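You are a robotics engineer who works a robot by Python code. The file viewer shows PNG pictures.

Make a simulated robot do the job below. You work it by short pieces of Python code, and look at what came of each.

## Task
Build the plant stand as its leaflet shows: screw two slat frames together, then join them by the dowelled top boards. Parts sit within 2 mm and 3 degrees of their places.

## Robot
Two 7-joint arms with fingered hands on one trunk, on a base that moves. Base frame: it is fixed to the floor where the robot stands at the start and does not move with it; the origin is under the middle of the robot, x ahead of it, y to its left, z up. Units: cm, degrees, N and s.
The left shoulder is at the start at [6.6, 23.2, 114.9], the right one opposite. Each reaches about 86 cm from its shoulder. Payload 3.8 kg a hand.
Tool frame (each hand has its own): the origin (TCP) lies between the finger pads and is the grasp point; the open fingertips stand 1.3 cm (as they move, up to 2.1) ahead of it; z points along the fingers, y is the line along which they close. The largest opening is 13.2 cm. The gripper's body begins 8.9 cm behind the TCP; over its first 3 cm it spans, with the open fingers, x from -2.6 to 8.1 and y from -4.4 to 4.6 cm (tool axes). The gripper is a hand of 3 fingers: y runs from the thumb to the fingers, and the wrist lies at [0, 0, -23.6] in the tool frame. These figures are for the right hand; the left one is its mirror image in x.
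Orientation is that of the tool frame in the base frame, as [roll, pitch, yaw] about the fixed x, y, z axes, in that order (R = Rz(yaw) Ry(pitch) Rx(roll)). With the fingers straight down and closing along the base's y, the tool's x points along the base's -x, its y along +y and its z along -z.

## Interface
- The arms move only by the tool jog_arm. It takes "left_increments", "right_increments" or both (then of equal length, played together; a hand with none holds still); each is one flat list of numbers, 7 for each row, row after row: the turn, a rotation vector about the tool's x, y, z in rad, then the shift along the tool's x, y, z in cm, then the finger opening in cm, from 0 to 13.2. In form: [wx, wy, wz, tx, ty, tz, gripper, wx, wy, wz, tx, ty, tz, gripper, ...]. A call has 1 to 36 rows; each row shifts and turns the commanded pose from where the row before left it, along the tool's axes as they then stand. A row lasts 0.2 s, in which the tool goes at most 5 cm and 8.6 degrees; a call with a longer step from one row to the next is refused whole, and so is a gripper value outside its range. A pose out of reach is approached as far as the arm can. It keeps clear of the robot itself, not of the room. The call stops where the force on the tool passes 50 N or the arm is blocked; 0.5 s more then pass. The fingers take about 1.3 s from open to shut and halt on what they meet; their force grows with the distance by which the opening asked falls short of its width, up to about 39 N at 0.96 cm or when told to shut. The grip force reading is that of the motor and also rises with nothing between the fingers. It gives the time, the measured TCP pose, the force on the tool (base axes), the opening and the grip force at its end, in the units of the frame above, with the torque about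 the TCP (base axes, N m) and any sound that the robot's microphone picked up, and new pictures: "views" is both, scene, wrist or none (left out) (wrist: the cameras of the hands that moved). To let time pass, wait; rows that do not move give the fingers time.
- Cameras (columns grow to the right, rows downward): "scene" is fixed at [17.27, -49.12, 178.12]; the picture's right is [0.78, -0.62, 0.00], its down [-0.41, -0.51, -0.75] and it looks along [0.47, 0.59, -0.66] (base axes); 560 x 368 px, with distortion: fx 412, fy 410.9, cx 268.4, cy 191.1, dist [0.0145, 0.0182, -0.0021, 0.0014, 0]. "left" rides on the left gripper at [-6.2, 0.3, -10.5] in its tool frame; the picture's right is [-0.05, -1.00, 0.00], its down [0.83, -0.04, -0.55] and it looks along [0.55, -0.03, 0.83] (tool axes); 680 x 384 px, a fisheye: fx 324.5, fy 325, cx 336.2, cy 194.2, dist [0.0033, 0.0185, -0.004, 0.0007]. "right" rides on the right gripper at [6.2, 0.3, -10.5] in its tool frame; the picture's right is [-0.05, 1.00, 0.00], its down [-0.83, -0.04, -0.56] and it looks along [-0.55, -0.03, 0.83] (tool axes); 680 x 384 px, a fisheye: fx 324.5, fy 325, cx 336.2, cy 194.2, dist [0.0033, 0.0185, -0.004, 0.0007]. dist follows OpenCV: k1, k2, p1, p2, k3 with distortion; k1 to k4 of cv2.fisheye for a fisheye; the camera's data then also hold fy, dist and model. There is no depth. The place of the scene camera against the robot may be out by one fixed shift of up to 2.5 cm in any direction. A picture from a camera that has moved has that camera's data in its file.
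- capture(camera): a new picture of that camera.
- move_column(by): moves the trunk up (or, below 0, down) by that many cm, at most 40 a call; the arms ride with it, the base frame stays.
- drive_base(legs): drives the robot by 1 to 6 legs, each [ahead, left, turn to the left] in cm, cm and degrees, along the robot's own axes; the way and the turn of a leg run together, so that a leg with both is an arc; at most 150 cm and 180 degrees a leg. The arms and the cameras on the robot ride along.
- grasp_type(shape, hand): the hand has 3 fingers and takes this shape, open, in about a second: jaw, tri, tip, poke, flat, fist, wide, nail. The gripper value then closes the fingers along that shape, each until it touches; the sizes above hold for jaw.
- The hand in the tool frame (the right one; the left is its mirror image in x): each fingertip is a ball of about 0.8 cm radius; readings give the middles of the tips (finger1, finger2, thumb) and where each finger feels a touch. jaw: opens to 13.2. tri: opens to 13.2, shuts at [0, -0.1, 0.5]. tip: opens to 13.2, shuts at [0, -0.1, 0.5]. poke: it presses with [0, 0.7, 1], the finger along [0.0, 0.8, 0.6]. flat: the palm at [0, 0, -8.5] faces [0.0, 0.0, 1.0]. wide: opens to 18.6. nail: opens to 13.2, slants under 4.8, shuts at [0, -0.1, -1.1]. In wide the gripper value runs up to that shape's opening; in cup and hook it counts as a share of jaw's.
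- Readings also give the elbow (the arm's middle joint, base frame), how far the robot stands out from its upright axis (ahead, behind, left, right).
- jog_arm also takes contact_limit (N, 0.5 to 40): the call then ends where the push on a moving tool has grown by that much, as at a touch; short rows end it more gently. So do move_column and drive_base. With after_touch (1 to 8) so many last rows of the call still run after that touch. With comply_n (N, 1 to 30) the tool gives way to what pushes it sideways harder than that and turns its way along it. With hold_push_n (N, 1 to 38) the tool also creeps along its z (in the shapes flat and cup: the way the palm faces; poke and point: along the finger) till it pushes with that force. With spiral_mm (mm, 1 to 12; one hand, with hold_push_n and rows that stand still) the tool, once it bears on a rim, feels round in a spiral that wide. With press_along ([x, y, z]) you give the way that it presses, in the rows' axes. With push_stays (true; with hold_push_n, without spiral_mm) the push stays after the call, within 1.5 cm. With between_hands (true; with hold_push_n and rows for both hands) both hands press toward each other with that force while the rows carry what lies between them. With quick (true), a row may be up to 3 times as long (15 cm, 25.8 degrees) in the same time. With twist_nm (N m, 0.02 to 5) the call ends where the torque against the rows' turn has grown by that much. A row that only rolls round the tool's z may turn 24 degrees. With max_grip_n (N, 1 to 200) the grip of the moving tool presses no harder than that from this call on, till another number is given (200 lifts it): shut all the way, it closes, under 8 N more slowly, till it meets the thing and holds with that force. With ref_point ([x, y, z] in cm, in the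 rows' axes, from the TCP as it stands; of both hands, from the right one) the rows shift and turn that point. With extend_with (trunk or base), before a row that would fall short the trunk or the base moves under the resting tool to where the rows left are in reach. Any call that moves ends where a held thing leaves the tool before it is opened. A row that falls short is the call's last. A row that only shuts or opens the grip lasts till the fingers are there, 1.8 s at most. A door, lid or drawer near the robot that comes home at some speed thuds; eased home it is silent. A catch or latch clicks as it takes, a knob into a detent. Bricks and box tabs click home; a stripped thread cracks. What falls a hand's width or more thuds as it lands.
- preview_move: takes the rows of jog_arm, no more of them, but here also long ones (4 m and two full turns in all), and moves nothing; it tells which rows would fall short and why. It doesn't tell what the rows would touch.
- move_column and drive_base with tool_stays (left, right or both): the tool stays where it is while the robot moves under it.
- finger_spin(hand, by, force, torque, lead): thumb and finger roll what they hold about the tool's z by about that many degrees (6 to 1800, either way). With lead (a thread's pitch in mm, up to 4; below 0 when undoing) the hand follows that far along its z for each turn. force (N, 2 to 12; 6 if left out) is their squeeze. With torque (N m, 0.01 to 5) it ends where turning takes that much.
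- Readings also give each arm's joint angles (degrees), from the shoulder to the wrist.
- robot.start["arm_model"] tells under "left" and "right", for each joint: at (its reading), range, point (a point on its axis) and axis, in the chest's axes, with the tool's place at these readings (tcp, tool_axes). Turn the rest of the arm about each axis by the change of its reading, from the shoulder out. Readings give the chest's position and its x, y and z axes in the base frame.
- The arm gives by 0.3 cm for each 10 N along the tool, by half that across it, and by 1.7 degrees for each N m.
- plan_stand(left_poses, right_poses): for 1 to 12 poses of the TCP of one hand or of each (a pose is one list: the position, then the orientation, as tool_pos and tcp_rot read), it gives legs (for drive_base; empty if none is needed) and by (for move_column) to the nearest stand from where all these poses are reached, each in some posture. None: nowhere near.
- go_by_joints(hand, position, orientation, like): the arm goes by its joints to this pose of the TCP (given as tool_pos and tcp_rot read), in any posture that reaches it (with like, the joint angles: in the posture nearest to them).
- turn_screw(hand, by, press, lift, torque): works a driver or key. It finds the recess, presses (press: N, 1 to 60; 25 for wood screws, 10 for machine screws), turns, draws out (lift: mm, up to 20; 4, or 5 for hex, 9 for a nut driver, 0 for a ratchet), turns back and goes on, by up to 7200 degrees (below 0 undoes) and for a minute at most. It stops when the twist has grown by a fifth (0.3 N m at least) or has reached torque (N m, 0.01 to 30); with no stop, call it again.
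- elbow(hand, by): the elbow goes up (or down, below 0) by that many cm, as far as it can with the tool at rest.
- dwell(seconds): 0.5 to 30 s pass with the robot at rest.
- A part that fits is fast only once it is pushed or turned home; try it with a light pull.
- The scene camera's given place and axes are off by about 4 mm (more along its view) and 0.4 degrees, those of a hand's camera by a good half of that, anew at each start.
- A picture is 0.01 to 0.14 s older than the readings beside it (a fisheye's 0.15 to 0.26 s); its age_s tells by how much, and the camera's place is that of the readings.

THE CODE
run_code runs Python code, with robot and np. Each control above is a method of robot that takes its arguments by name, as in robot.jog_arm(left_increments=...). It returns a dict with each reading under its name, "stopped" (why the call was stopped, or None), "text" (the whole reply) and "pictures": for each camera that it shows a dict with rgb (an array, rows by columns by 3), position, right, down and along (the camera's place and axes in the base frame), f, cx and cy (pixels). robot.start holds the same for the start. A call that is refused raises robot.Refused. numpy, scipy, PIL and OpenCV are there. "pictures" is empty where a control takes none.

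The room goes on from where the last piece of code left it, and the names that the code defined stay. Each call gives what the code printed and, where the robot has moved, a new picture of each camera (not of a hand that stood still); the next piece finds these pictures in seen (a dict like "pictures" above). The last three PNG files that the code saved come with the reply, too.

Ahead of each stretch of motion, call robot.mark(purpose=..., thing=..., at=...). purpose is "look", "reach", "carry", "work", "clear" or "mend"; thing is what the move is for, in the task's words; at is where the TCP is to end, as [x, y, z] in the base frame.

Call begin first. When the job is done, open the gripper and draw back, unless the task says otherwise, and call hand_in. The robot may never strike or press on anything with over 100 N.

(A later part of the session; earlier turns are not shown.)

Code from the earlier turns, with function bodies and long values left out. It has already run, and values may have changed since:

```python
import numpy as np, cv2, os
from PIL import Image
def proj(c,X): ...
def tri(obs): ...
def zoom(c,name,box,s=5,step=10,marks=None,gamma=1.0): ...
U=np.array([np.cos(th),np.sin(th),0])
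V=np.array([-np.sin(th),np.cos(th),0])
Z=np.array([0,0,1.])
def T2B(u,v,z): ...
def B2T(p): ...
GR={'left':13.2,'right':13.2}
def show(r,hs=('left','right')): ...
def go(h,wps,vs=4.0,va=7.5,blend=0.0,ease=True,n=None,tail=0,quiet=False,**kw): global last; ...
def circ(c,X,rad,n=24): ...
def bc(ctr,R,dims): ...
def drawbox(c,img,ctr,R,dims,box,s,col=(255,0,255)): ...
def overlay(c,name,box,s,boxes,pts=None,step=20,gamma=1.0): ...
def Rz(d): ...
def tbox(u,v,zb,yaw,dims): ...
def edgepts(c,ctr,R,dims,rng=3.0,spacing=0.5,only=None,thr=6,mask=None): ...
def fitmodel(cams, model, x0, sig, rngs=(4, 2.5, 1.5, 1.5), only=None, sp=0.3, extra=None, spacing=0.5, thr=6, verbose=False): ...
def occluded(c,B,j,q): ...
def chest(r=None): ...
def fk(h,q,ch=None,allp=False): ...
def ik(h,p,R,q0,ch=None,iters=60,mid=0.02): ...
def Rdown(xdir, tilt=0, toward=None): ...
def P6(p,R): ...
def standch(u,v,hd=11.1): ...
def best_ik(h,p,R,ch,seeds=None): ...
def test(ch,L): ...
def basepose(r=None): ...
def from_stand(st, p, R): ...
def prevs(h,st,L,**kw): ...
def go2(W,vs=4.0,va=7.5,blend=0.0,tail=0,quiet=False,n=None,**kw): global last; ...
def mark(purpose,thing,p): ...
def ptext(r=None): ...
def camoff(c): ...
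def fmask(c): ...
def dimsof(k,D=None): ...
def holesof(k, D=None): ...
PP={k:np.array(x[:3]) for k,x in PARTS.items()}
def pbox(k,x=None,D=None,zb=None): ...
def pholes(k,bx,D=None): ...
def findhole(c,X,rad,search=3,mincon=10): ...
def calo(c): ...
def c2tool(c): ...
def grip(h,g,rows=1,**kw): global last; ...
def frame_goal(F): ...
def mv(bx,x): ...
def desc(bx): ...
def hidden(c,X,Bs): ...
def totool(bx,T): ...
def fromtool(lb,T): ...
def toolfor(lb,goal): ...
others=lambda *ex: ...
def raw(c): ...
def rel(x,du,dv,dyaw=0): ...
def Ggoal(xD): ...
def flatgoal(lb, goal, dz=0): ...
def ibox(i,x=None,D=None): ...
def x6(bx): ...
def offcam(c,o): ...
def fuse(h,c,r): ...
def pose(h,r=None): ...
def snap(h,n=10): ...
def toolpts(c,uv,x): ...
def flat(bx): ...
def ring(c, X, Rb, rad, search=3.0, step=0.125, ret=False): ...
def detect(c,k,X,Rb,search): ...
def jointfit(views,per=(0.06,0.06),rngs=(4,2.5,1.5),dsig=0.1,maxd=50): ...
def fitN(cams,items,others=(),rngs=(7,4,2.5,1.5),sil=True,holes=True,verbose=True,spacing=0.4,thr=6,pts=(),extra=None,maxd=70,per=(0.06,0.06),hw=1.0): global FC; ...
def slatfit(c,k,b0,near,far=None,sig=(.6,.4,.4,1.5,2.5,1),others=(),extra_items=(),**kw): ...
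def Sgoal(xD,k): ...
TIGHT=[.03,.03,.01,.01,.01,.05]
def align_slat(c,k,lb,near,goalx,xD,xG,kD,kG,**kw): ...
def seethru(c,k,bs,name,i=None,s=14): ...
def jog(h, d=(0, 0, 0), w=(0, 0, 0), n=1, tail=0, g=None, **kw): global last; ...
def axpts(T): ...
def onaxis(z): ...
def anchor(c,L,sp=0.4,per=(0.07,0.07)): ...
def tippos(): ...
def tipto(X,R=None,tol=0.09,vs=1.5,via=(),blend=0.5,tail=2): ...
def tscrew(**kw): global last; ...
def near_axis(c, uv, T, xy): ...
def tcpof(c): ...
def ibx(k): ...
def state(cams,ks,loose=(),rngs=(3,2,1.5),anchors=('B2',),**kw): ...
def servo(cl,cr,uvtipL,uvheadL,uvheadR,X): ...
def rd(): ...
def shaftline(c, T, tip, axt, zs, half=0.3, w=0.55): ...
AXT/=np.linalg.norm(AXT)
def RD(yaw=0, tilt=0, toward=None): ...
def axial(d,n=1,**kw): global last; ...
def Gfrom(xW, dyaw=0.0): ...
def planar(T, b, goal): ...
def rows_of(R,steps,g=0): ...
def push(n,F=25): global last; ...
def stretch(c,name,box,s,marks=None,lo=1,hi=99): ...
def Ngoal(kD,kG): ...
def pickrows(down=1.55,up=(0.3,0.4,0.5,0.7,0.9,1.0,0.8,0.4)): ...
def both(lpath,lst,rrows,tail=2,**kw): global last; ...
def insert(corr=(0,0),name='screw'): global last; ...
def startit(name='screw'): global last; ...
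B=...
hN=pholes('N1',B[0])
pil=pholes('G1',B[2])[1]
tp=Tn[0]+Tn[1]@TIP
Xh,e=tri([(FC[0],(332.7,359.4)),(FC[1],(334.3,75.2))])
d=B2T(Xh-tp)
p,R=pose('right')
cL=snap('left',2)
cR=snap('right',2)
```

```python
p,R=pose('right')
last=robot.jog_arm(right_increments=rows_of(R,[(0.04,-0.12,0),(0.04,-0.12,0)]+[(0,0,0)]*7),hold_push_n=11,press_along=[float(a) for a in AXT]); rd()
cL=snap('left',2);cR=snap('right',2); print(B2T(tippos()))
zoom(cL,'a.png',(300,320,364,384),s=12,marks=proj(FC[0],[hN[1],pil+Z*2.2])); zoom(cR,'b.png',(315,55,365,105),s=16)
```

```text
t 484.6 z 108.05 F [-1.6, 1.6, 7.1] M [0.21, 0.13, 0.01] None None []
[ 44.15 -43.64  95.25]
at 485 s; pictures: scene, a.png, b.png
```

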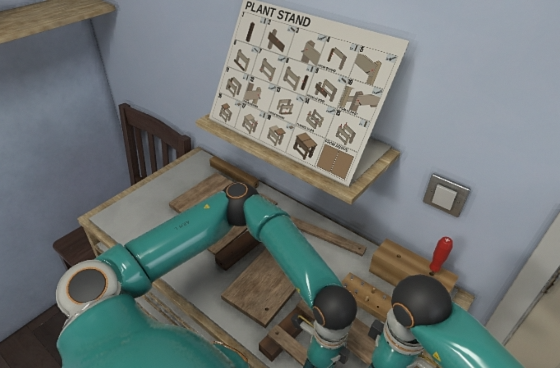

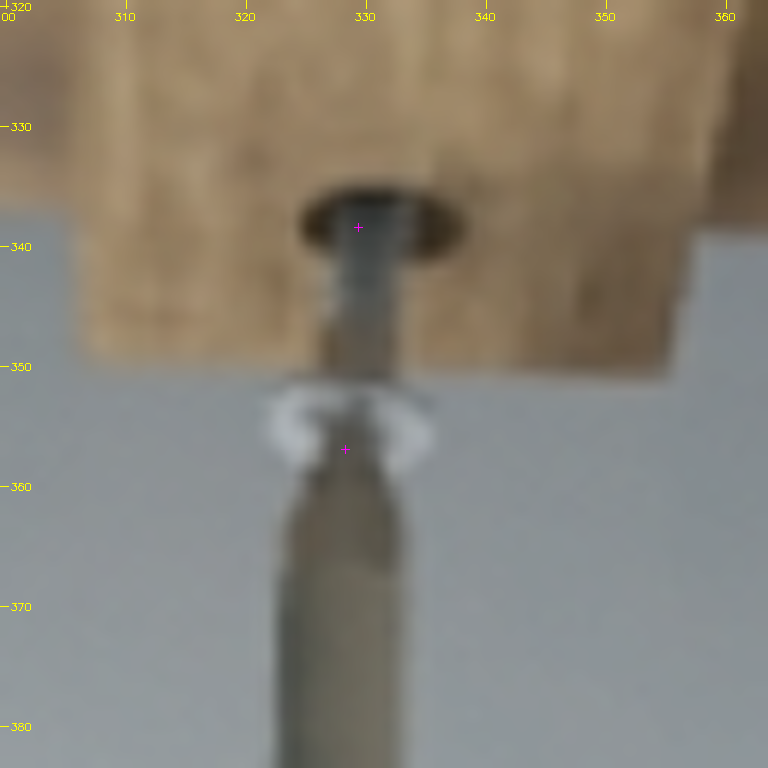

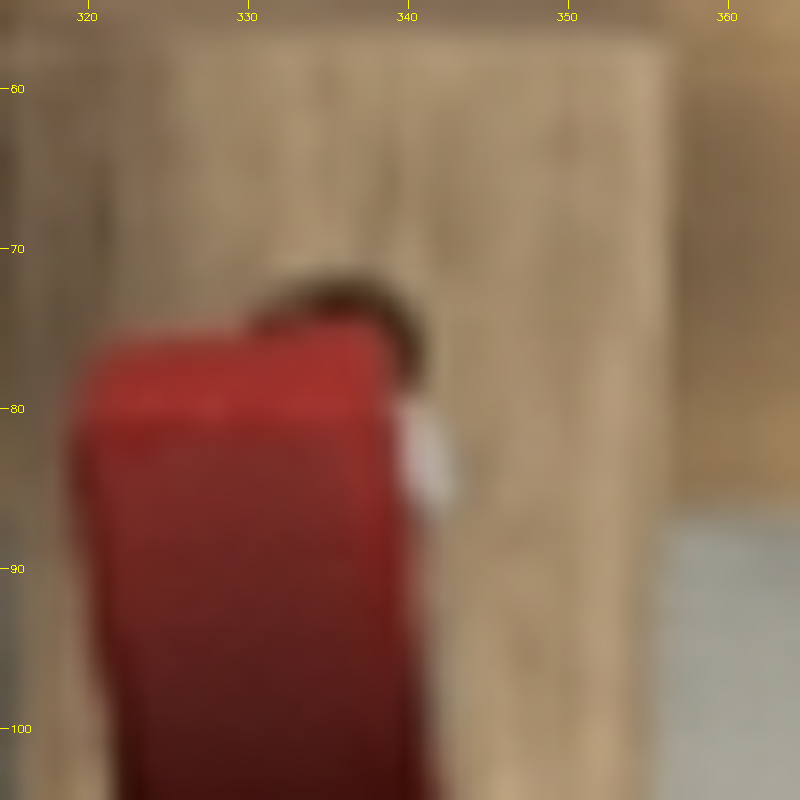

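```python
p,R=pose('right'); mark('mend','screw 3 (stand it upright)',p)
last=robot.jog_arm(right_increments=rows_of(R,[(0,0,0.15)]+[(0,0,0)]*3),hold_push_n=3); rd()
cL=snap('left',6);cR=snap('right',8)
def circ(X,r,n=24): t=np.linspace(0,2*np.pi,n,endpoint=False); return X+r*(np.outer(np.cos(t),U)+np.outer(np.sin(t),V))
def zc(c,name,X,hw,s,circles,gamma=1.0):
    u0=np.round(proj(c,X)[0]).astype(int); box=(max(0,u0[0]-hw),max(0,u0[1]-hw),min(c['rgb'].shape[1],u0[0]+hw),min(c['rgb'].shape[0],u0[1]+hw))
    zoom(c,name,box,s,5,gamma=gamma); img=np.array(Image.open(name))
    for P,col in circles:
        uv=(proj(c,P)-box[:2]+.5)*s
        for a in uv: cv2.circle(img,(int(a[0]),int(a[1])),1,col,-1)
    Image.fromarray(img).save(name)
B=fitN([cL,cR],[('N1*',B[0],[.15,.1,.03,.2,.2,.8])]+[(k+'*',b,[.04,.04,.01,.01,.01,.1]) for k,b in zip(('W2','G1','D2','B2'),B[1:])],rngs=(4,2,1.5))
hN=pholes('N1',B[0]); pil=pholes('G1',B[2])[1]; print('hole-pilot D',B2T(hN[0]-pholes('D2',B[3])[1]),'G',B2T(hN[1]-pil))
cs=[(circ(hN[1],0.4),(0,255,0)),(circ(pil+Z*2.22,0.39),(255,0,255))]
zc(FC[0],'a.png',pil+Z*1.8,22,18,cs); zc(FC[1],'b.png',pil+Z*1.5,18,22,cs)
```

```text
t 488.5 z 107.89 F [0.6, 0.1, -1.0] M [-0.01, 0.0, -0.01] None None []
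fit n 378 med 0.23 inl 0.9 holes [] cam [-0.13 -0.07 -0.02  0.01 -0.02  0.05  0.06  0.07  0.02 -0.05  0.01  0.02]
  N1* ctr [ 44.9  -31.74  93.65] rpy [-0.    0.24 87.05] moved [-0.09  0.14  0.01 -0.18  0.02  0.64]
  W2* ctr [ 56.49 -32.49  93.61] rpy [ -0.    0.  -93.8] moved [ 0.05 -0.01  0.    0.    0.   -0.01]
  G1* ctr [ 49.71 -44.23  91.68] rpy [ 0.    0.   -3.01] moved [ 0.06 -0.08 -0.   -0.    0.    0.11]
  D2* ctr [ 51.19 -20.76  91.69] rpy [ 0.    0.   -3.17] moved [-0. -0.  0. -0. -0. -0.]
  B2* ctr [55.82 -8.53 91.08] rpy [0.   0.   4.05] moved [-0.02  0.01 -0.    0.    0.   -0.  ]
hole-pilot D [-0.26  0.05  0.86] G [0.02 0.23 0.99]
at 488 s; pictures: scene, a.png, b.png
```

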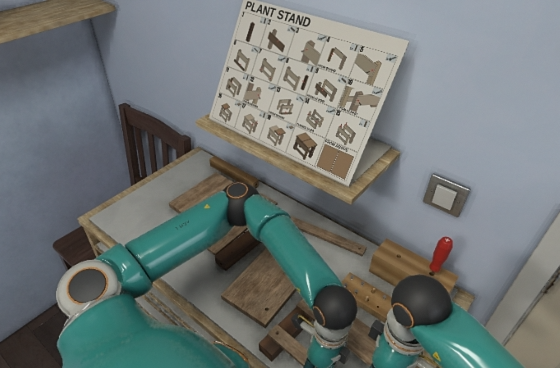

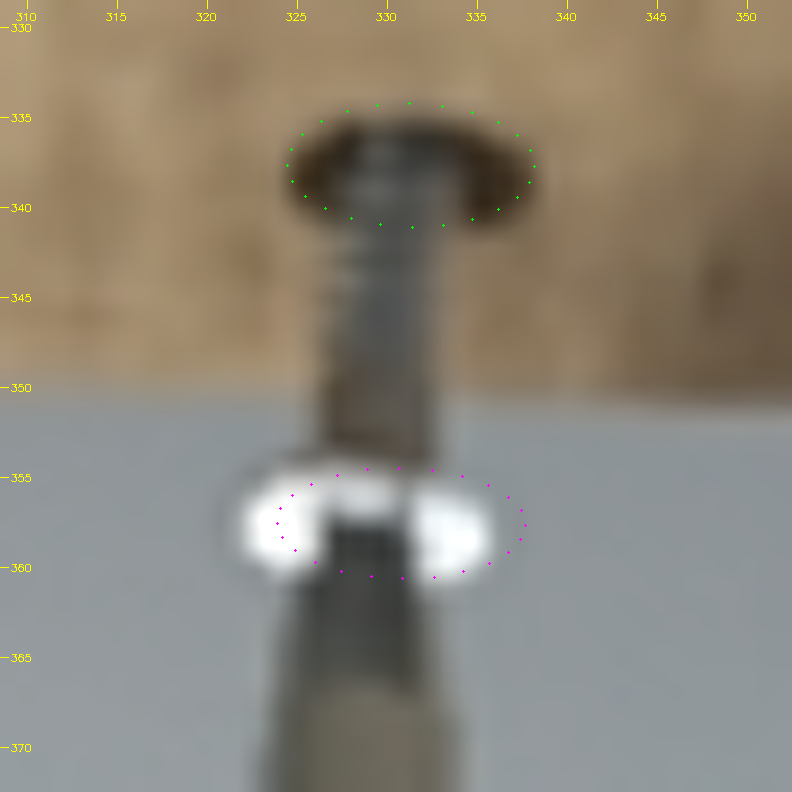

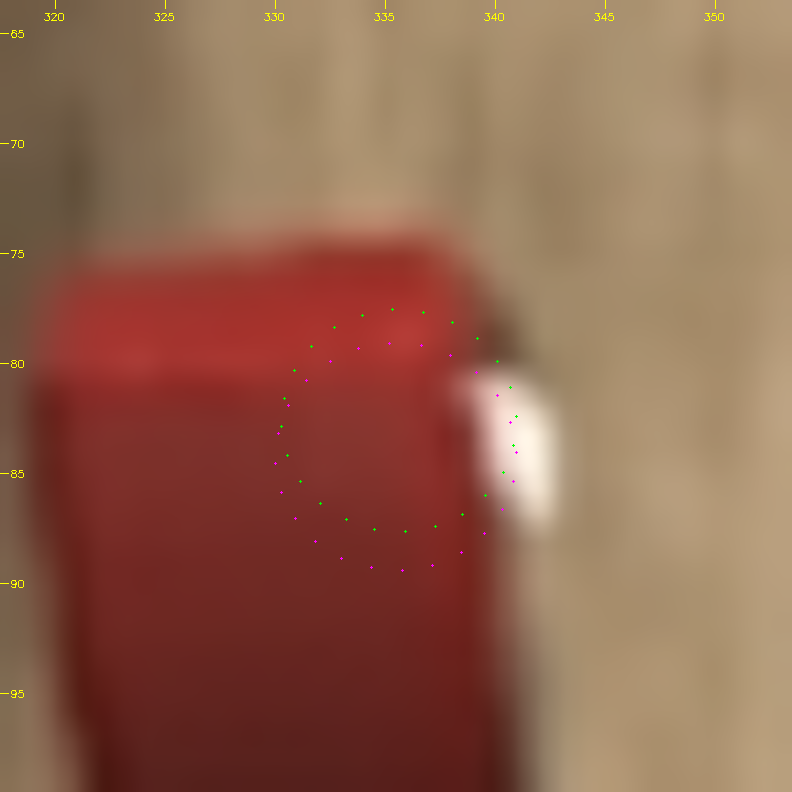

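```python
pl,Rl=pose('left'); mark('mend','narrow slat (back over the pilots)',pl)
jog('left',(0.12,-0.05,-0.05),(0,0,-0.6),n=1,tail=1)
p,R=pose('right'); mark('work','screw 3 (start its thread)',p-Z*0.4)
last=robot.jog_arm(right_increments=rows_of(R,[(0.08,-0.10,-0.1),(0,0,-0.2),(0,0,-0.1)]+[(0,0,0)]*6),hold_push_n=13,press_along=[float(a) for a in AXT]); rd()
z0=last['right_tool_pos'][2]
cL=snap('left',2);cR=snap('right',2)
if z0>107.7 and 0: pass
zc(cL,'a.png',pil+Z*1.8,22,18,cs); zc(cR,'b.png',pil+Z*1.5,18,22,cs)
push(2,13)
if last['right_tool_pos'][2]>107.68: push(3,3)
```

```text
left T [ 44.93 -32.84  93.97] rot [180.0, -0.1, -82.2] F [0.3, -0.5, -0.2] w 2.59 gf 18.2 J [116.6, 19.2, -74.2, 104.3, -83.7, 88.1, 106.6]
t 491.4 z 107.54 F [0.3, 0.1, 9.1] M [-0.01, 0.1, 0.11] None None []
t 493.1 z 107.52 F [0.7, -0.4, 9.1] M [-0.02, -0.01, 0.14] None None []
at 493 s; pictures: scene, right, a.png, b.png
```

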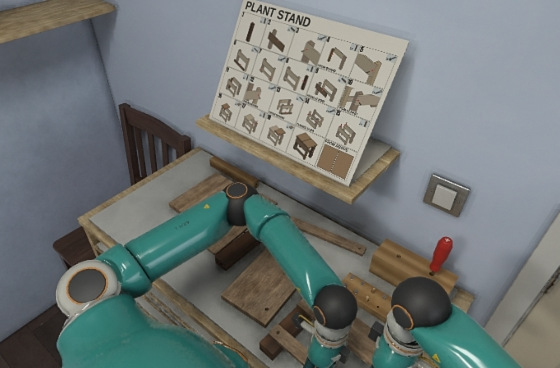

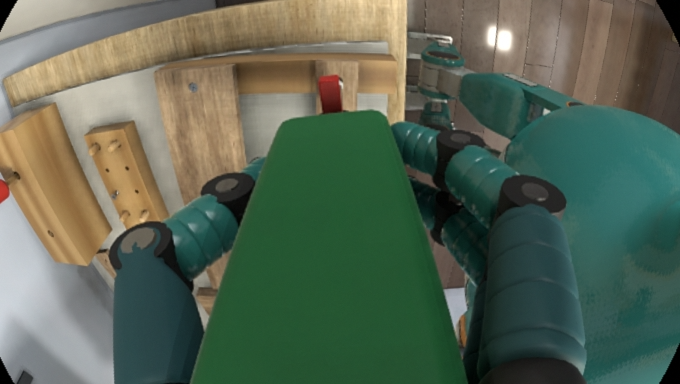

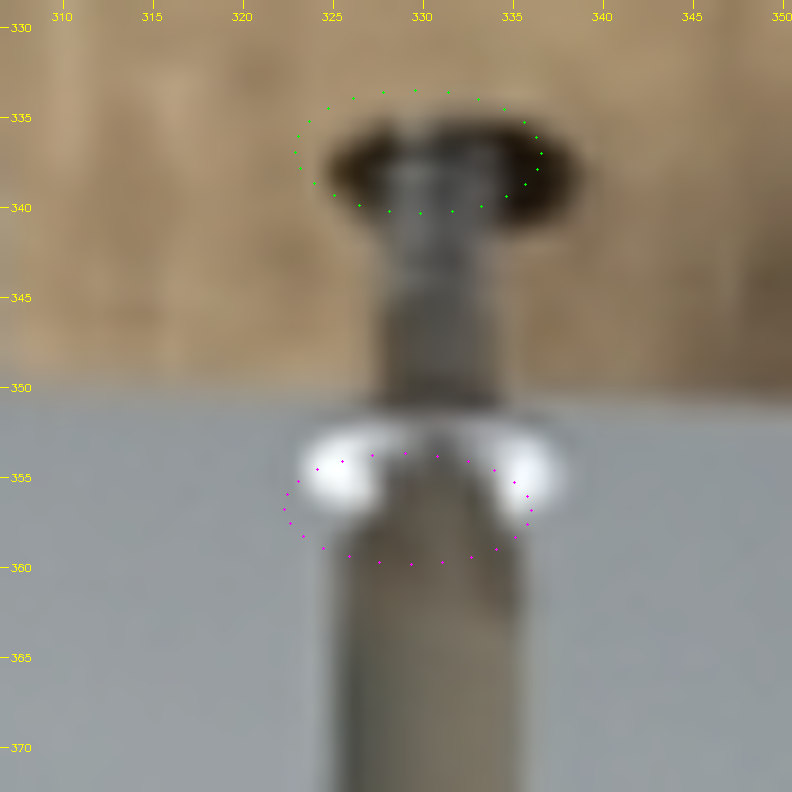

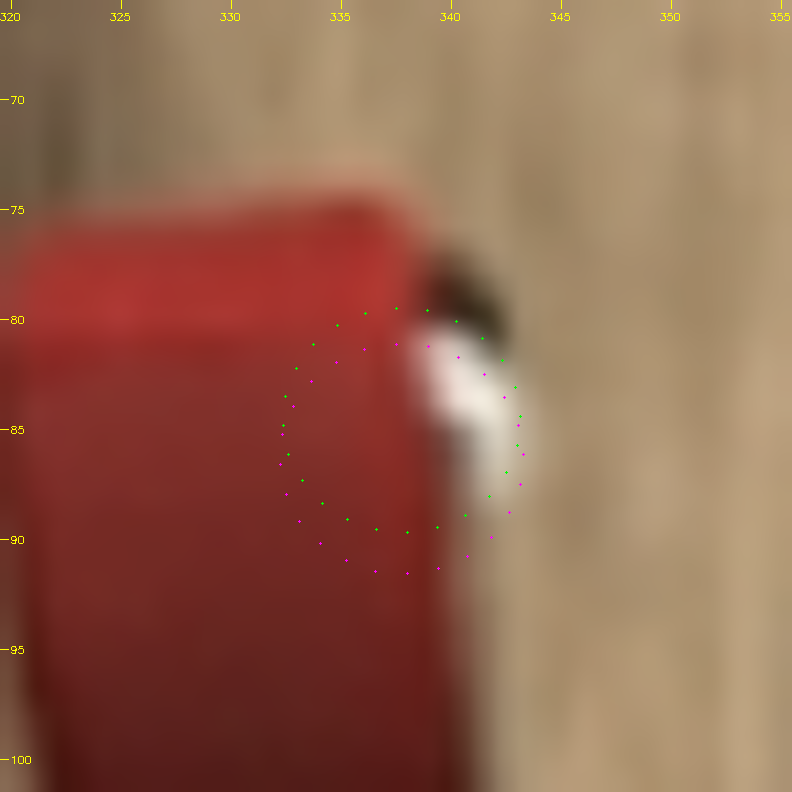

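```python
p,R=pose('right'); mark('work','screw 3 (drive it in)',p-Z*0.7)
push(5,20)
for i in range(5):
    if last['right_tool_pos'][2]<107.0: break
    push(2,22)
axial(-0.45,n=1)
cL=snap('left',6);cR=snap('right',6);cS=snap('scene',8)
def fit4(cams,sN=(.15,.05,.02,.1,.1,.8)):
    B=fitN(cams,[('N1*',ibx('N1'),list(sN))]+[(k+'*',ibx(k),[.08,.08,.01,.01,.01,.25]) for k in ('W2','G1','D2')]+[('B2',ibx('B2'),TIGHT)],rngs=(4,2,1.5))
    hN=pholes('N1',B[0]); print('hole-pilot D',B2T(hN[0]-pholes('D2',B[3])[1]),'G',B2T(hN[1]-pholes('G1',B[2])[1]))
    for k,b in zip(('N1','W2','G1','D2'),B): PP[k]=flat(b)
    return B
PP['N1']=np.array([44.97,-31.88,86.45])
B=fit4([cL,cR,cS])
overlay(FC[2],'a.png',(240,290,340,368),10,B[:4]); overlay(FC[0],'b.png',(200,0,600,384),2,B[:4])
```

```text
t 496.9 z 107.17 F [0.0, -0.4, 13.3] M [0.06, 0.04, 0.2] None None []
t 497.6 z 107.07 F [-0.8, -0.1, 17.5] M [0.09, 0.04, 0.21] None None []
t 498.4 z 106.88 F [-0.9, -0.3, 17.0] M [0.03, 0.17, 0.3] None None []
t 498.8 z 106.84 F [0.5, -0.2, 5.8] M [0.08, 0.02, 0.21] None None []
fit n 487 med 0.26 inl 0.79 holes [[0.2, -0.2]] cam [-0.01 -0.03 -0.03  0.01 -0.05 -0.02  0.    0.01 -0.01 -0.03  0.   -0.03 -0.03  0.01 -0.   -0.01 -0.02  0.01]
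  N1* ctr [ 45.02 -31.88  93.62] rpy [-0.01 -0.03 86.91] moved [ 0.05 -0.   -0.    0.03 -0.01  0.46]
  W2* ctr [ 56.58 -32.51  93.62] rpy [  0.    -0.   -93.58] moved [ 0.13 -0.06  0.   -0.   -0.    0.22]
  G1* ctr [ 49.77 -44.2   91.67] rpy [ 0.   -0.   -3.79] moved [ 0.11 -0.06  0.   -0.   -0.   -0.64]
  D2* ctr [ 51.13 -20.81  91.69] rpy [ 0.    0.   -3.37] moved [-0.05 -0.06 -0.    0.    0.   -0.21]
  B2 ctr [55.76 -8.52 91.08] rpy [0.   0.   4.06] moved [ 0.   -0.   -0.    0.    0.   -0.01]
hole-pilot D [-0.06 -0.06  0.89] G [ 0.05 -0.01  0.92]
at 499 s; pictures: scene, right, a.png, b.png
```

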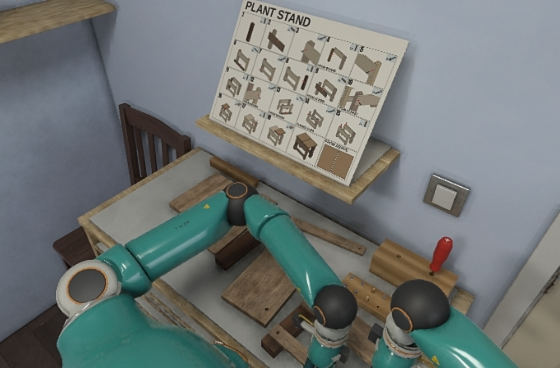

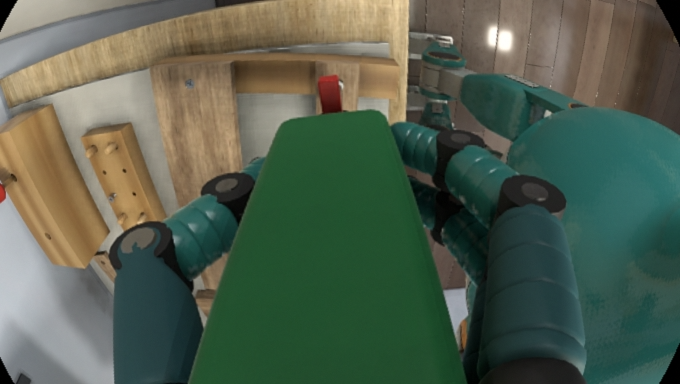

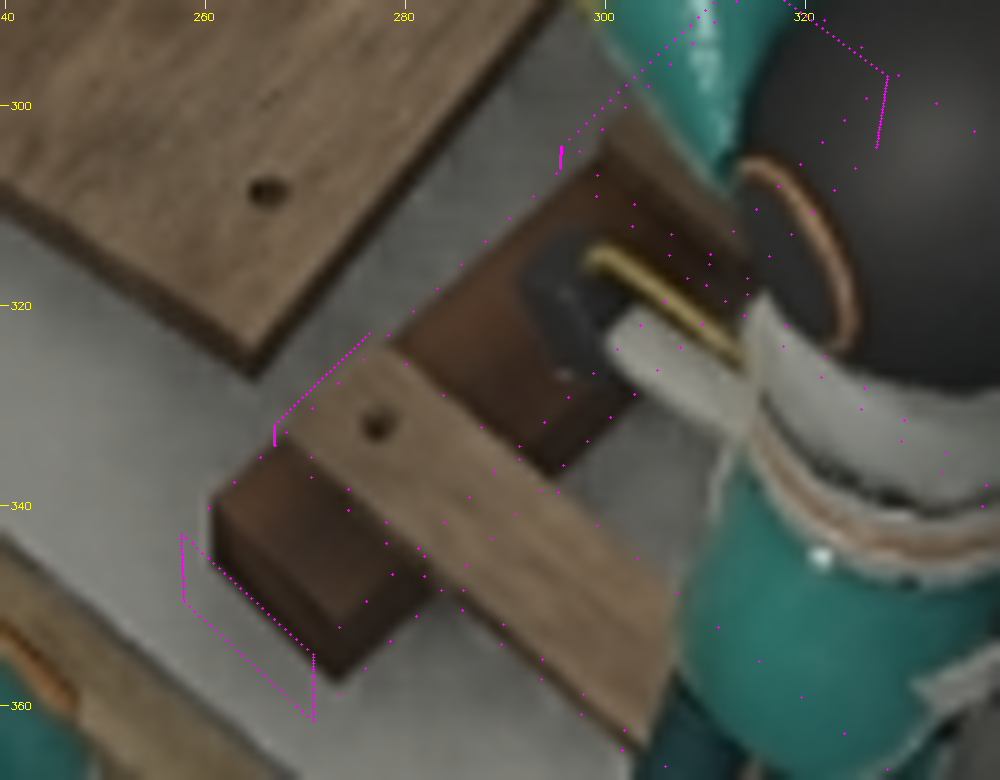

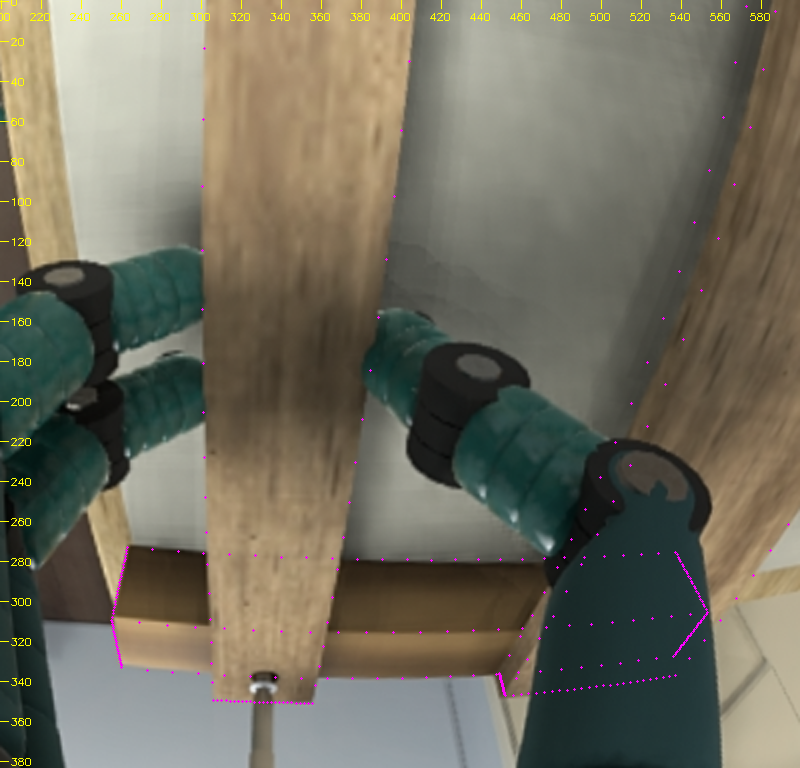

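```python
def frameparts(x,sfx='2',kD='D2',kW='W2',kG='G1',kN='N1'):
    # x = pose of the dark leg; ideal frame
    return {kD:np.array(x,float),kG:Ggoal(x),kW:Sgoal(x,'W'),kN:Sgoal(x,'N')}
def rigid(idx,ks,w=(0.05,0.05,0.15)):
    # keeps the listed boxes as an ideal frame, relative to the first (dark leg)
    def ex(B):
        xD=flat(B[idx[0]]); out=[]
        for i,k in zip(idx[1:],ks[1:]):
            g=Ggoal(xD) if k[0]=='G' else Sgoal(xD,k); d=flat(B[i])-g; d[2]=(d[2]+90)%180-90; out+=list(d/np.array(w))
        return np.array(out)
    return ex
def rotabout(x,P,a):
    c,s=np.cos(np.radians(a)),np.sin(np.radians(a)); d=x[:2]-P[:2]
    return np.array([P[0]+c*d[0]-s*d[1],P[1]+s*d[0]+c*d[1],x[2]+a])
x0=rotabout(np.array([51.19,-20.76,-3.17]),np.array([44.3,-43.7]),-3.0); F0=frameparts(x0)
for k in ('D2','W2','G1'): PP[k]=F0[k]
S=[.3,.3,.01,.01,.01,1.0]
B=fitN([cL,cR,cS],[('N1',ibx('N1'),[.15,.05,.02,.1,.1,.8]),('D2*',ibx('D2'),S),('W2*',ibx('W2'),S),('G1*',ibx('G1'),S),('B2',ibx('B2'),TIGHT)],rngs=(5,3,2,1.5),extra=rigid((1,2,3),('D2','W2','G1'),(0.1,0.1,0.3)))
hN=pholes('N1',B[0]); print('hole-pilot D',B2T(hN[0]-pholes('D2',B[1])[1]),'G',B2T(hN[1]-pholes('G1',B[3])[1]))
for k,b in zip(('N1','D2','W2','G1'),B): PP[k]=flat(b)
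overlay(FC[2],'a.png',(240,290,340,368),10,B[:4]); overlay(FC[0],'b.png',(200,0,680,384),2,B[:4]); overlay(FC[1],'c.png',(130,40,420,200),4,B[:4])
```

```text
fit n 576 med 0.14 inl 0.96 holes [[0.3, -0.2], [1.3, -2.1], [0.2, -0.2]] cam [-0.    0.02 -0.01 -0.03  0.    0.03 -0.02  0.05 -0.04 -0.02 -0.02 -0.03 -0.02  0.01 -0.   -0.01 -0.02  0.  ]
  N1 ctr [ 45.04 -31.9   93.64] rpy [-0.01  0.05 86.9 ] moved [ 0.02 -0.02  0.02 -0.05 -0.   -0.01]
  D2* ctr [ 52.09 -21.12  91.69] rpy [-0.   -0.   -5.61] moved [-0.29  0.03  0.   -0.   -0.    0.56]
  W2* ctr [ 56.94 -33.    93.62] rpy [ -0.     0.   -95.77] moved [-0.18  0.08 -0.    0.    0.    0.4 ]
  G1* ctr [ 49.76 -44.39  91.67] rpy [ 0.   -0.   -5.32] moved [-0.11 -0.04 -0.    0.   -0.    0.85]
  B2 ctr [55.78 -8.53 91.08] rpy [-0.   -0.    4.06] moved [ 0.02 -0.01  0.   -0.   -0.    0.  ]
hole-pilot D [-1.02  0.01  0.89] G [0.05 0.01 0.96]
at 499 s; pictures: a.png, b.png, c.png
```

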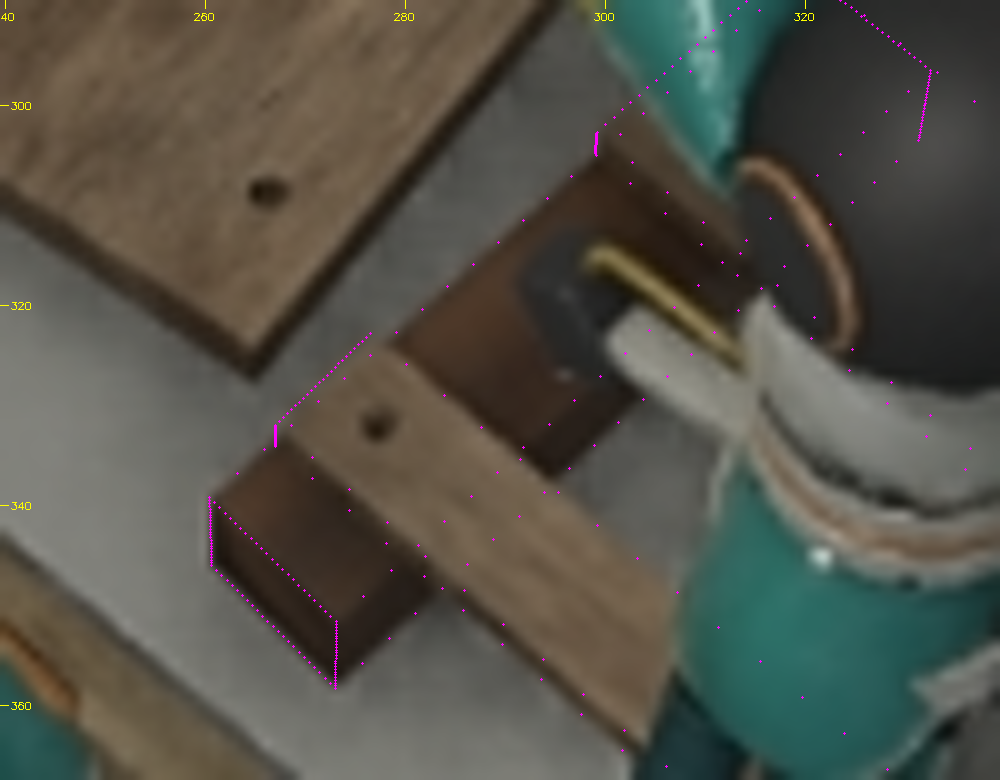

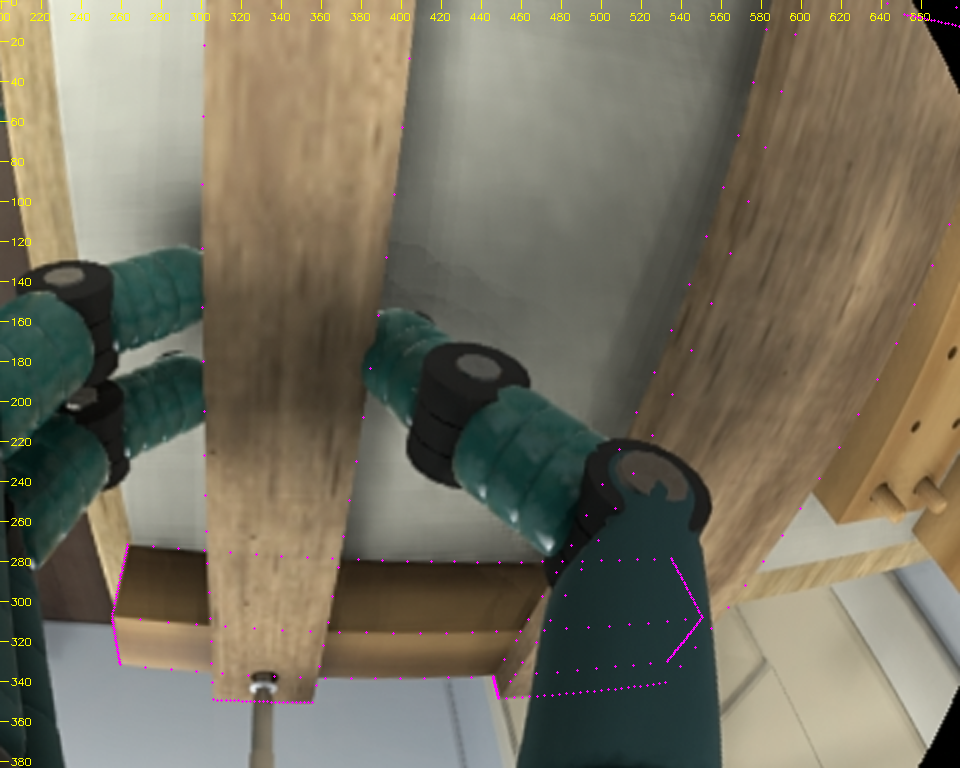

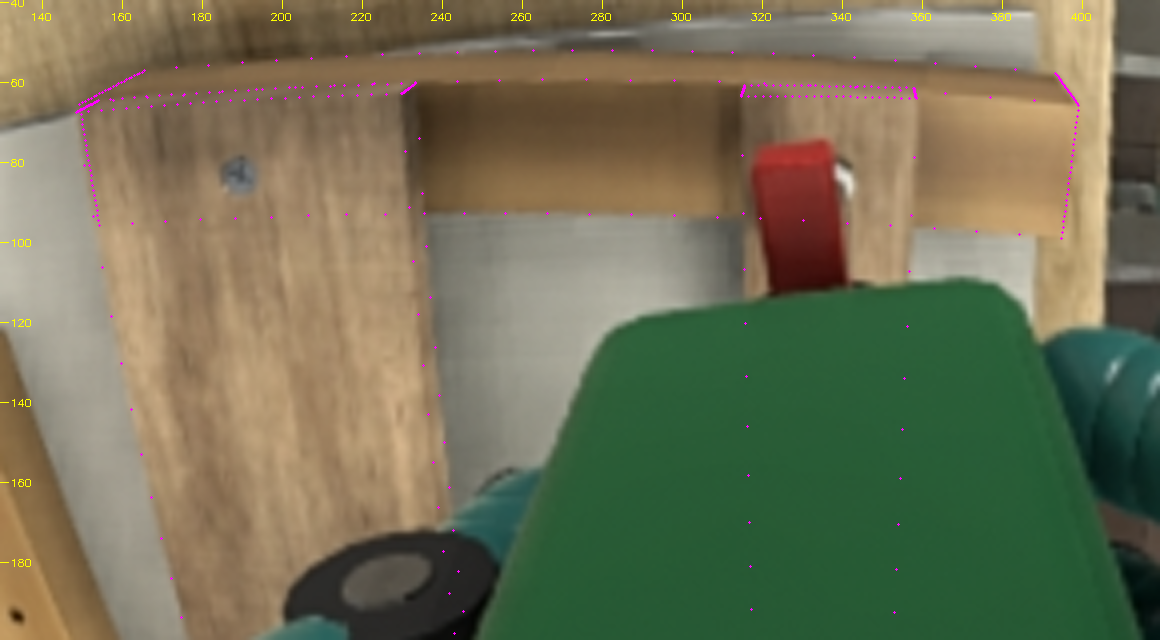

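```python
pl,Rl=pose('left'); Rr=Rz(-2.5); P=hN[1]
p1=P+Rr@(pl-P); p1[2]=pl[2]+0.05
mark('mend','narrow slat (back over the pilots)',p1)
go('left',[(p1,Rr@Rl,None)],n=3,tail=2)
cL=snap('left',6);cR=snap('right',6);cS=snap('scene',8)
PP['N1']=rotabout(PP['N1'],B2T(P),-2.5)
def fitF(cams,kN='N1',kD='D2',kW='W2',kG='G1',S=(.15,.15,.01,.01,.01,.5),sN=(.15,.05,.02,.1,.1,.8),hl='',an=('B2',),rngs=(4,2,1.5)):
    B=fitN(cams,[(kN+hl,ibx(kN),list(sN)),(kD+'*',ibx(kD),list(S)),(kW+'*',ibx(kW),list(S)),(kG+'*',ibx(kG),list(S))]+[(k,ibx(k),TIGHT) for k in an],rngs=rngs,extra=rigid((1,2,3),(kD,kW,kG),(0.1,0.1,0.3)))
    hN=pholes(kN,B[0]); hN=hN[np.argsort(-(hN@V))]; print('hole-pilot D',B2T(hN[0]-pholes(kD,B[1])[1]),'G',B2T(hN[1]-pholes(kG,B[3])[1]))
    for k,b in zip((kN,kD,kW,kG),B): PP[k]=flat(b)
    return B
B=fitF([cL,cR,cS],hl='*')
overlay(FC[2],'a.png',(240,290,340,368),10,B[:4])
```

```text
left T [ 45.27 -32.95  93.9 ] rot [180.0, 0.0, -85.0] F [0.4, 0.5, -0.6] w 2.62 gf 18.5 J [116.5, 19.2, -74.2, 103.4, -83.8, 88.3, 103.0]
  err [ 0.02 -0.05 -0.01] 0.28 t 500.4
fit n 570 med 0.15 inl 0.94 holes [[0.2, -0.2]] cam [-0.04 -0.01  0.   -0.02  0.01  0.02 -0.01  0.05 -0.01 -0.03  0.02 -0.05 -0.02  0.   -0.   -0.   -0.02  0.01]
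  N1* ctr [ 45.54 -31.97  93.64] rpy [-0.    0.04 84.26] moved [-0.02 -0.03  0.01 -0.04  0.   -0.14]
  D2* ctr [ 52.18 -21.24  91.69] rpy [-0.   -0.   -5.91] moved [ 0.09 -0.12  0.   -0.   -0.   -0.3 ]
  W2* ctr [ 56.94 -33.11  93.62] rpy [ -0.     0.   -96.03] moved [ 0.   -0.12 -0.    0.    0.   -0.26]
  G1* ctr [ 49.72 -44.46  91.67] rpy [-0.   -0.   -5.84] moved [-0.04 -0.06 -0.   -0.   -0.   -0.52]
  B2 ctr [55.78 -8.53 91.08] rpy [0.   0.   4.06] moved [ 0.02 -0.    0.    0.    0.   -0.  ]
hole-pilot D [-0.08 -0.01  0.89] G [ 0.04 -0.    0.95]
at 501 s; pictures: scene, left, a.png
```

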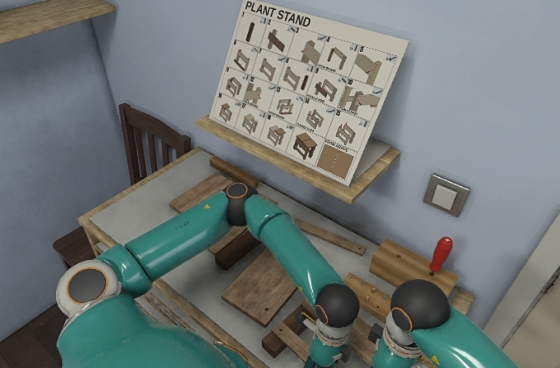

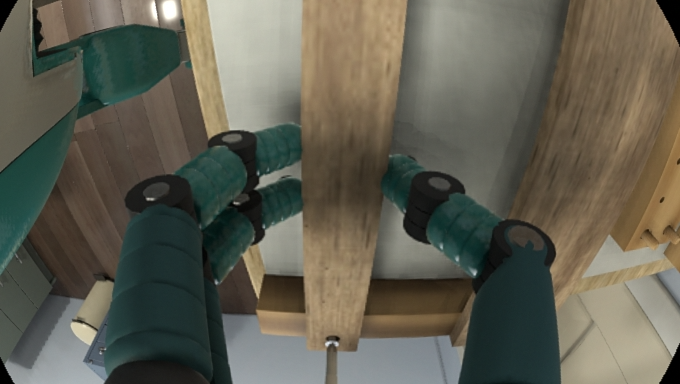

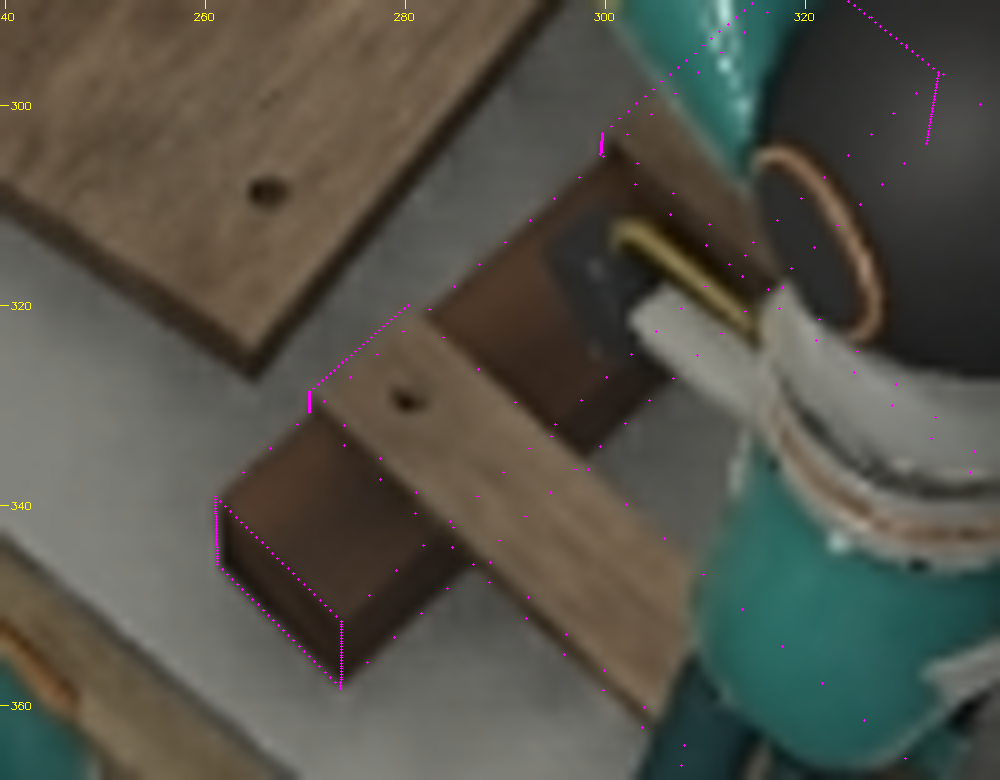

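```python
pl,Rl=pose('left'); hD=pholes('N1',B[0])[0]; axN=B[0][1][:,0]
mark('clear','narrow slat',pl+Z*2)
last=robot.jog_arm(right_increments=[0,0,0]+[float(a) for a in -AXT*0.2]+[0]+[0,0,0,0,0,0,0]*2,left_increments=[0,0,0,0,0,0,4.8]*3); GR['left']=4.8; rd()
X=hD-axN*5.6; X[2]=96.0
mark('reach','narrow slat (hold its dark end down)',X)
go('left',[(pl+Z*2.1+axN*1.0,Rl,4.8),(X,Rl,2.0)],vs=2.2,blend=0.5,tail=2)
cL=snap('left',8);cS=snap('scene',8);cR=snap('right',6)
B=fitF([cL,cR,cS],hl='')
seethru(FC[0],'N1',B[0],'a.png'); overlay(FC[0],'b.png',(150,0,680,384),2,B[:4])
```

```text
t 502.1 z 106.86 F [0.4, -0.1, 2.8] M [0.05, 0.03, 0.15] None None []
left T [ 46.1  -25.61  95.9 ] rot [180.0, 0.0, -85.0] F [-0.2, -0.1, 0.8] w 1.86 gf 0.0 J [114.5, 32.2, -71.3, 115.6, -81.1, 90.1, 102.5]
  err [ 0.03  0.11 -0.01] 0.08 t 504.2
fit n 660 med 0.2 inl 0.95 holes [[-0.0, -0.3], [0.0, -0.1], [1.7, -2.0], [0.1, -0.1]] cam [-0.08 -0.01 -0.02 -0.09 -0.01  0.02  0.03  0.07 -0.   -0.02  0.04 -0.03 -0.02 -0.01 -0.    0.   -0.01  0.  ]
  N1 ctr [ 45.58 -32.04  93.64] rpy [-0.   -0.01 84.06] moved [ 0.04 -0.07  0.02  0.01 -0.   -0.2 ]
  D2* ctr [ 52.22 -21.27  91.7 ] rpy [-0.    0.   -5.99] moved [ 0.04 -0.03  0.   -0.    0.   -0.08]
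  W2* ctr [ 56.99 -33.23  93.62] rpy [ -0.     0.   -96.21] moved [ 0.05 -0.12 -0.    0.    0.   -0.18]
  G1* ctr [ 49.71 -44.51  91.67] rpy [-0.   -0.   -6.15] moved [-0.02 -0.06 -0.01 -0.   -0.   -0.3 ]
  B2 ctr [55.79 -8.53 91.08] rpy [0.   0.   4.06] moved [ 0.03 -0.    0.    0.    0.   -0.  ]
hole-pilot D [-0.04 -0.05  0.9 ] G [ 0.06 -0.03  0.95]
pilot should be at [[351.06  21.48]]
at 504 s; pictures: scene, left, a.png, b.png
```

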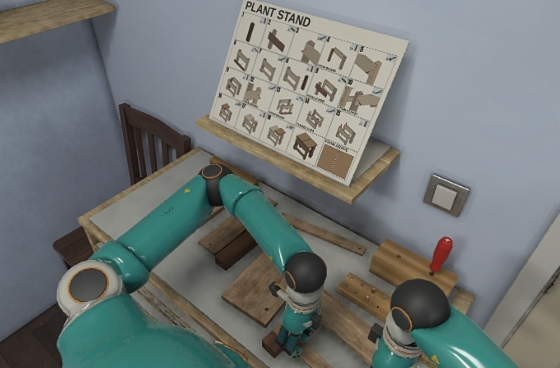

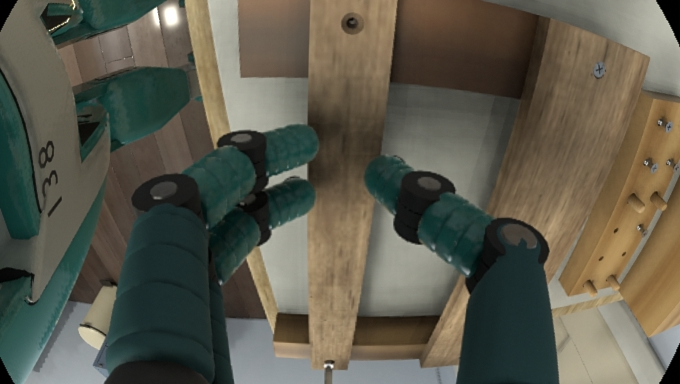

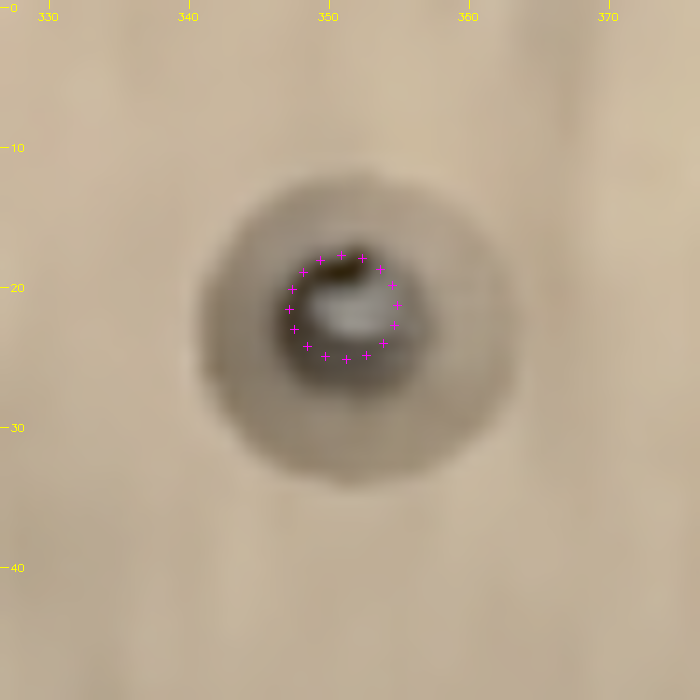

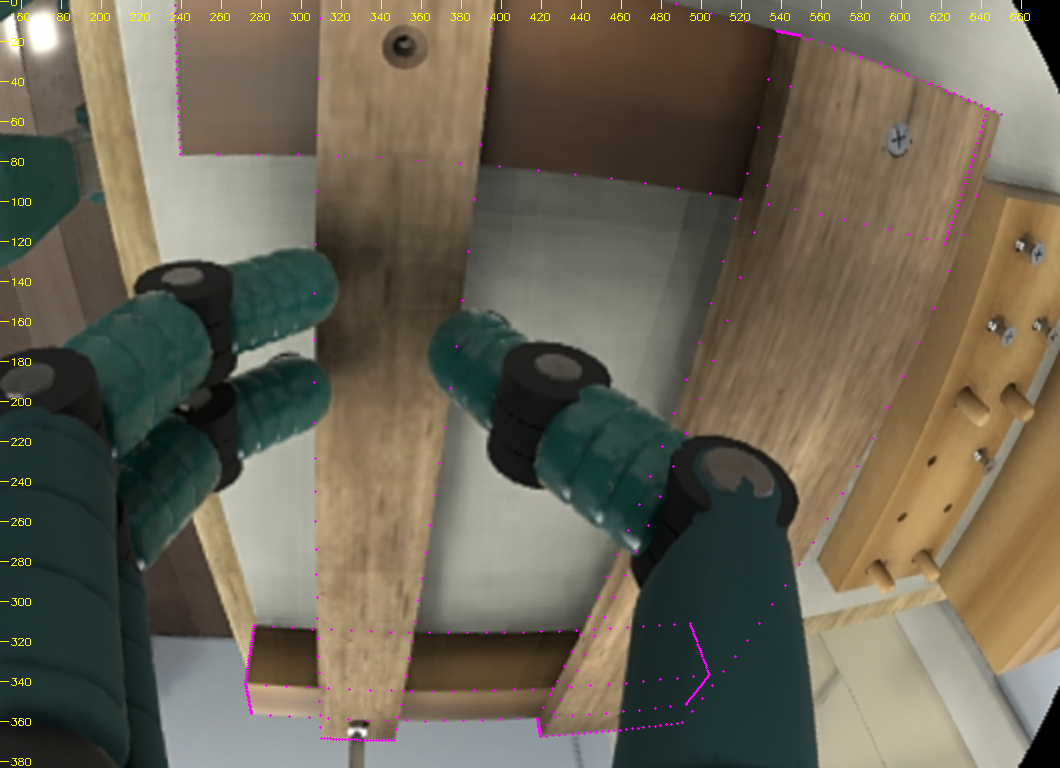

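```python
pl,Rl=pose('left'); mark('work','narrow slat (hold it down)',pl-Z*1.1)
last=robot.jog_arm(left_increments=[0,0,0,0,0,0.3,0]*3+[0,0,0,0,0,0,0],max_grip_n=200); GR['left']=0
last=robot.jog_arm(left_increments=[0,0,0,0,0,0.1,0]*2+[0,0,0,0,0,0,0]*4,hold_push_n=24,push_stays=True); show(last,('left',))
def finish(name,F=32,nmax=8):
    global last
    p,R=pose('right'); mark('work',name+' (tighten it)',p-Z*0.5)
    for i in range(nmax):
        push(4 if i==0 else 2,F)
        if 'heard' in last['text'] or last['stopped']: break
    rows=[]
    for d in (0.6,0.6,0.6,0.7,0.4,0,0): rows+=[0,0,0]+[float(a) for a in -AXT*d]+[0]
    mark('clear','driver out of '+name,p+Z*1.5)
    last=robot.jog_arm(right_increments=rows); rd()
finish('screw 3')
cL=snap('left',8);cS=snap('scene',8);cR=snap('right',6)
B=fitF([cL,cR,cS],hl='',sN=(.15,.15,.02,.1,.1,.8))
seethru(FC[0],'N1',B[0],'a.png'); overlay(FC[0],'b.png',(150,0,680,384),2,B[:4]); zoom(cR,'c.png',(315,55,365,105),s=16,marks=proj(FC[1],[tippos()]))
```

```text
left T [ 46.17 -25.57  94.61] rot [-179.3, -0.2, -85.0] F [-2.0, 2.8, 23.3] w 0.0 gf 39.3 J [113.2, 31.8, -72.6, 116.3, -83.6, 89.1, 103.0]
t 507.9 z 106.79 F [-0.9, -1.2, 28.6] M [-0.02, 0.03, 0.34] None None []
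t 508.8 z 106.47 F [-0.7, 0.3, 22.3] M [-0.03, 0.0, 0.42] None None []
t 509.4 z 106.42 F [-1.0, -1.1, 28.5] M [-0.07, -0.02, 0.74] None None []
t 510.2 z 106.41 F [-0.5, -0.4, 30.3] M [-0.07, 0.02, 0.71] None None ['heard: click']
    ['heard: click']
t 512.5 z 107.96 F [-0.4, 0.0, -3.2] M [0.02, 0.03, 0.03] None None []
fit n 604 med 0.17 inl 0.96 holes [[0.1, -0.0], [1.3, -2.3], [2.2, -2.1], [0.1, -0.2]] cam [-0.07  0.02  0.02 -0.06 -0.02  0.   -0.02  0.03 -0.02 -0.    0.   -0.03 -0.02 -0.   -0.    0.   -0.01  0.  ]
  N1 ctr [ 45.52 -32.04  93.63] rpy [-0.    0.03 84.09] moved [-0.06 -0.    0.01 -0.03 -0.    0.03]
  D2* ctr [ 52.23 -21.32  91.69] rpy [-0.    0.   -6.07] moved [ 0.02 -0.05  0.   -0.    0.   -0.08]
  W2* ctr [ 56.96 -33.29  93.62] rpy [ -0.     0.   -96.24] moved [-0.03 -0.06 -0.    0.    0.   -0.03]
  G1* ctr [ 49.69 -44.52  91.67] rpy [-0.   -0.   -6.15] moved [-0.01 -0.01 -0.01 -0.   -0.   -0.01]
  B2 ctr [55.79 -8.53 91.08] rpy [-0.    0.    4.06] moved [ 0.03 -0.    0.   -0.    0.   -0.  ]
hole-pilot D [-0.12 -0.01  0.89] G [ 0.01 -0.03  0.95]
pilot should be at [[350.65  23.85]]
at 513 s; pictures: scene, right, left, a.png, b.png, c.png
```

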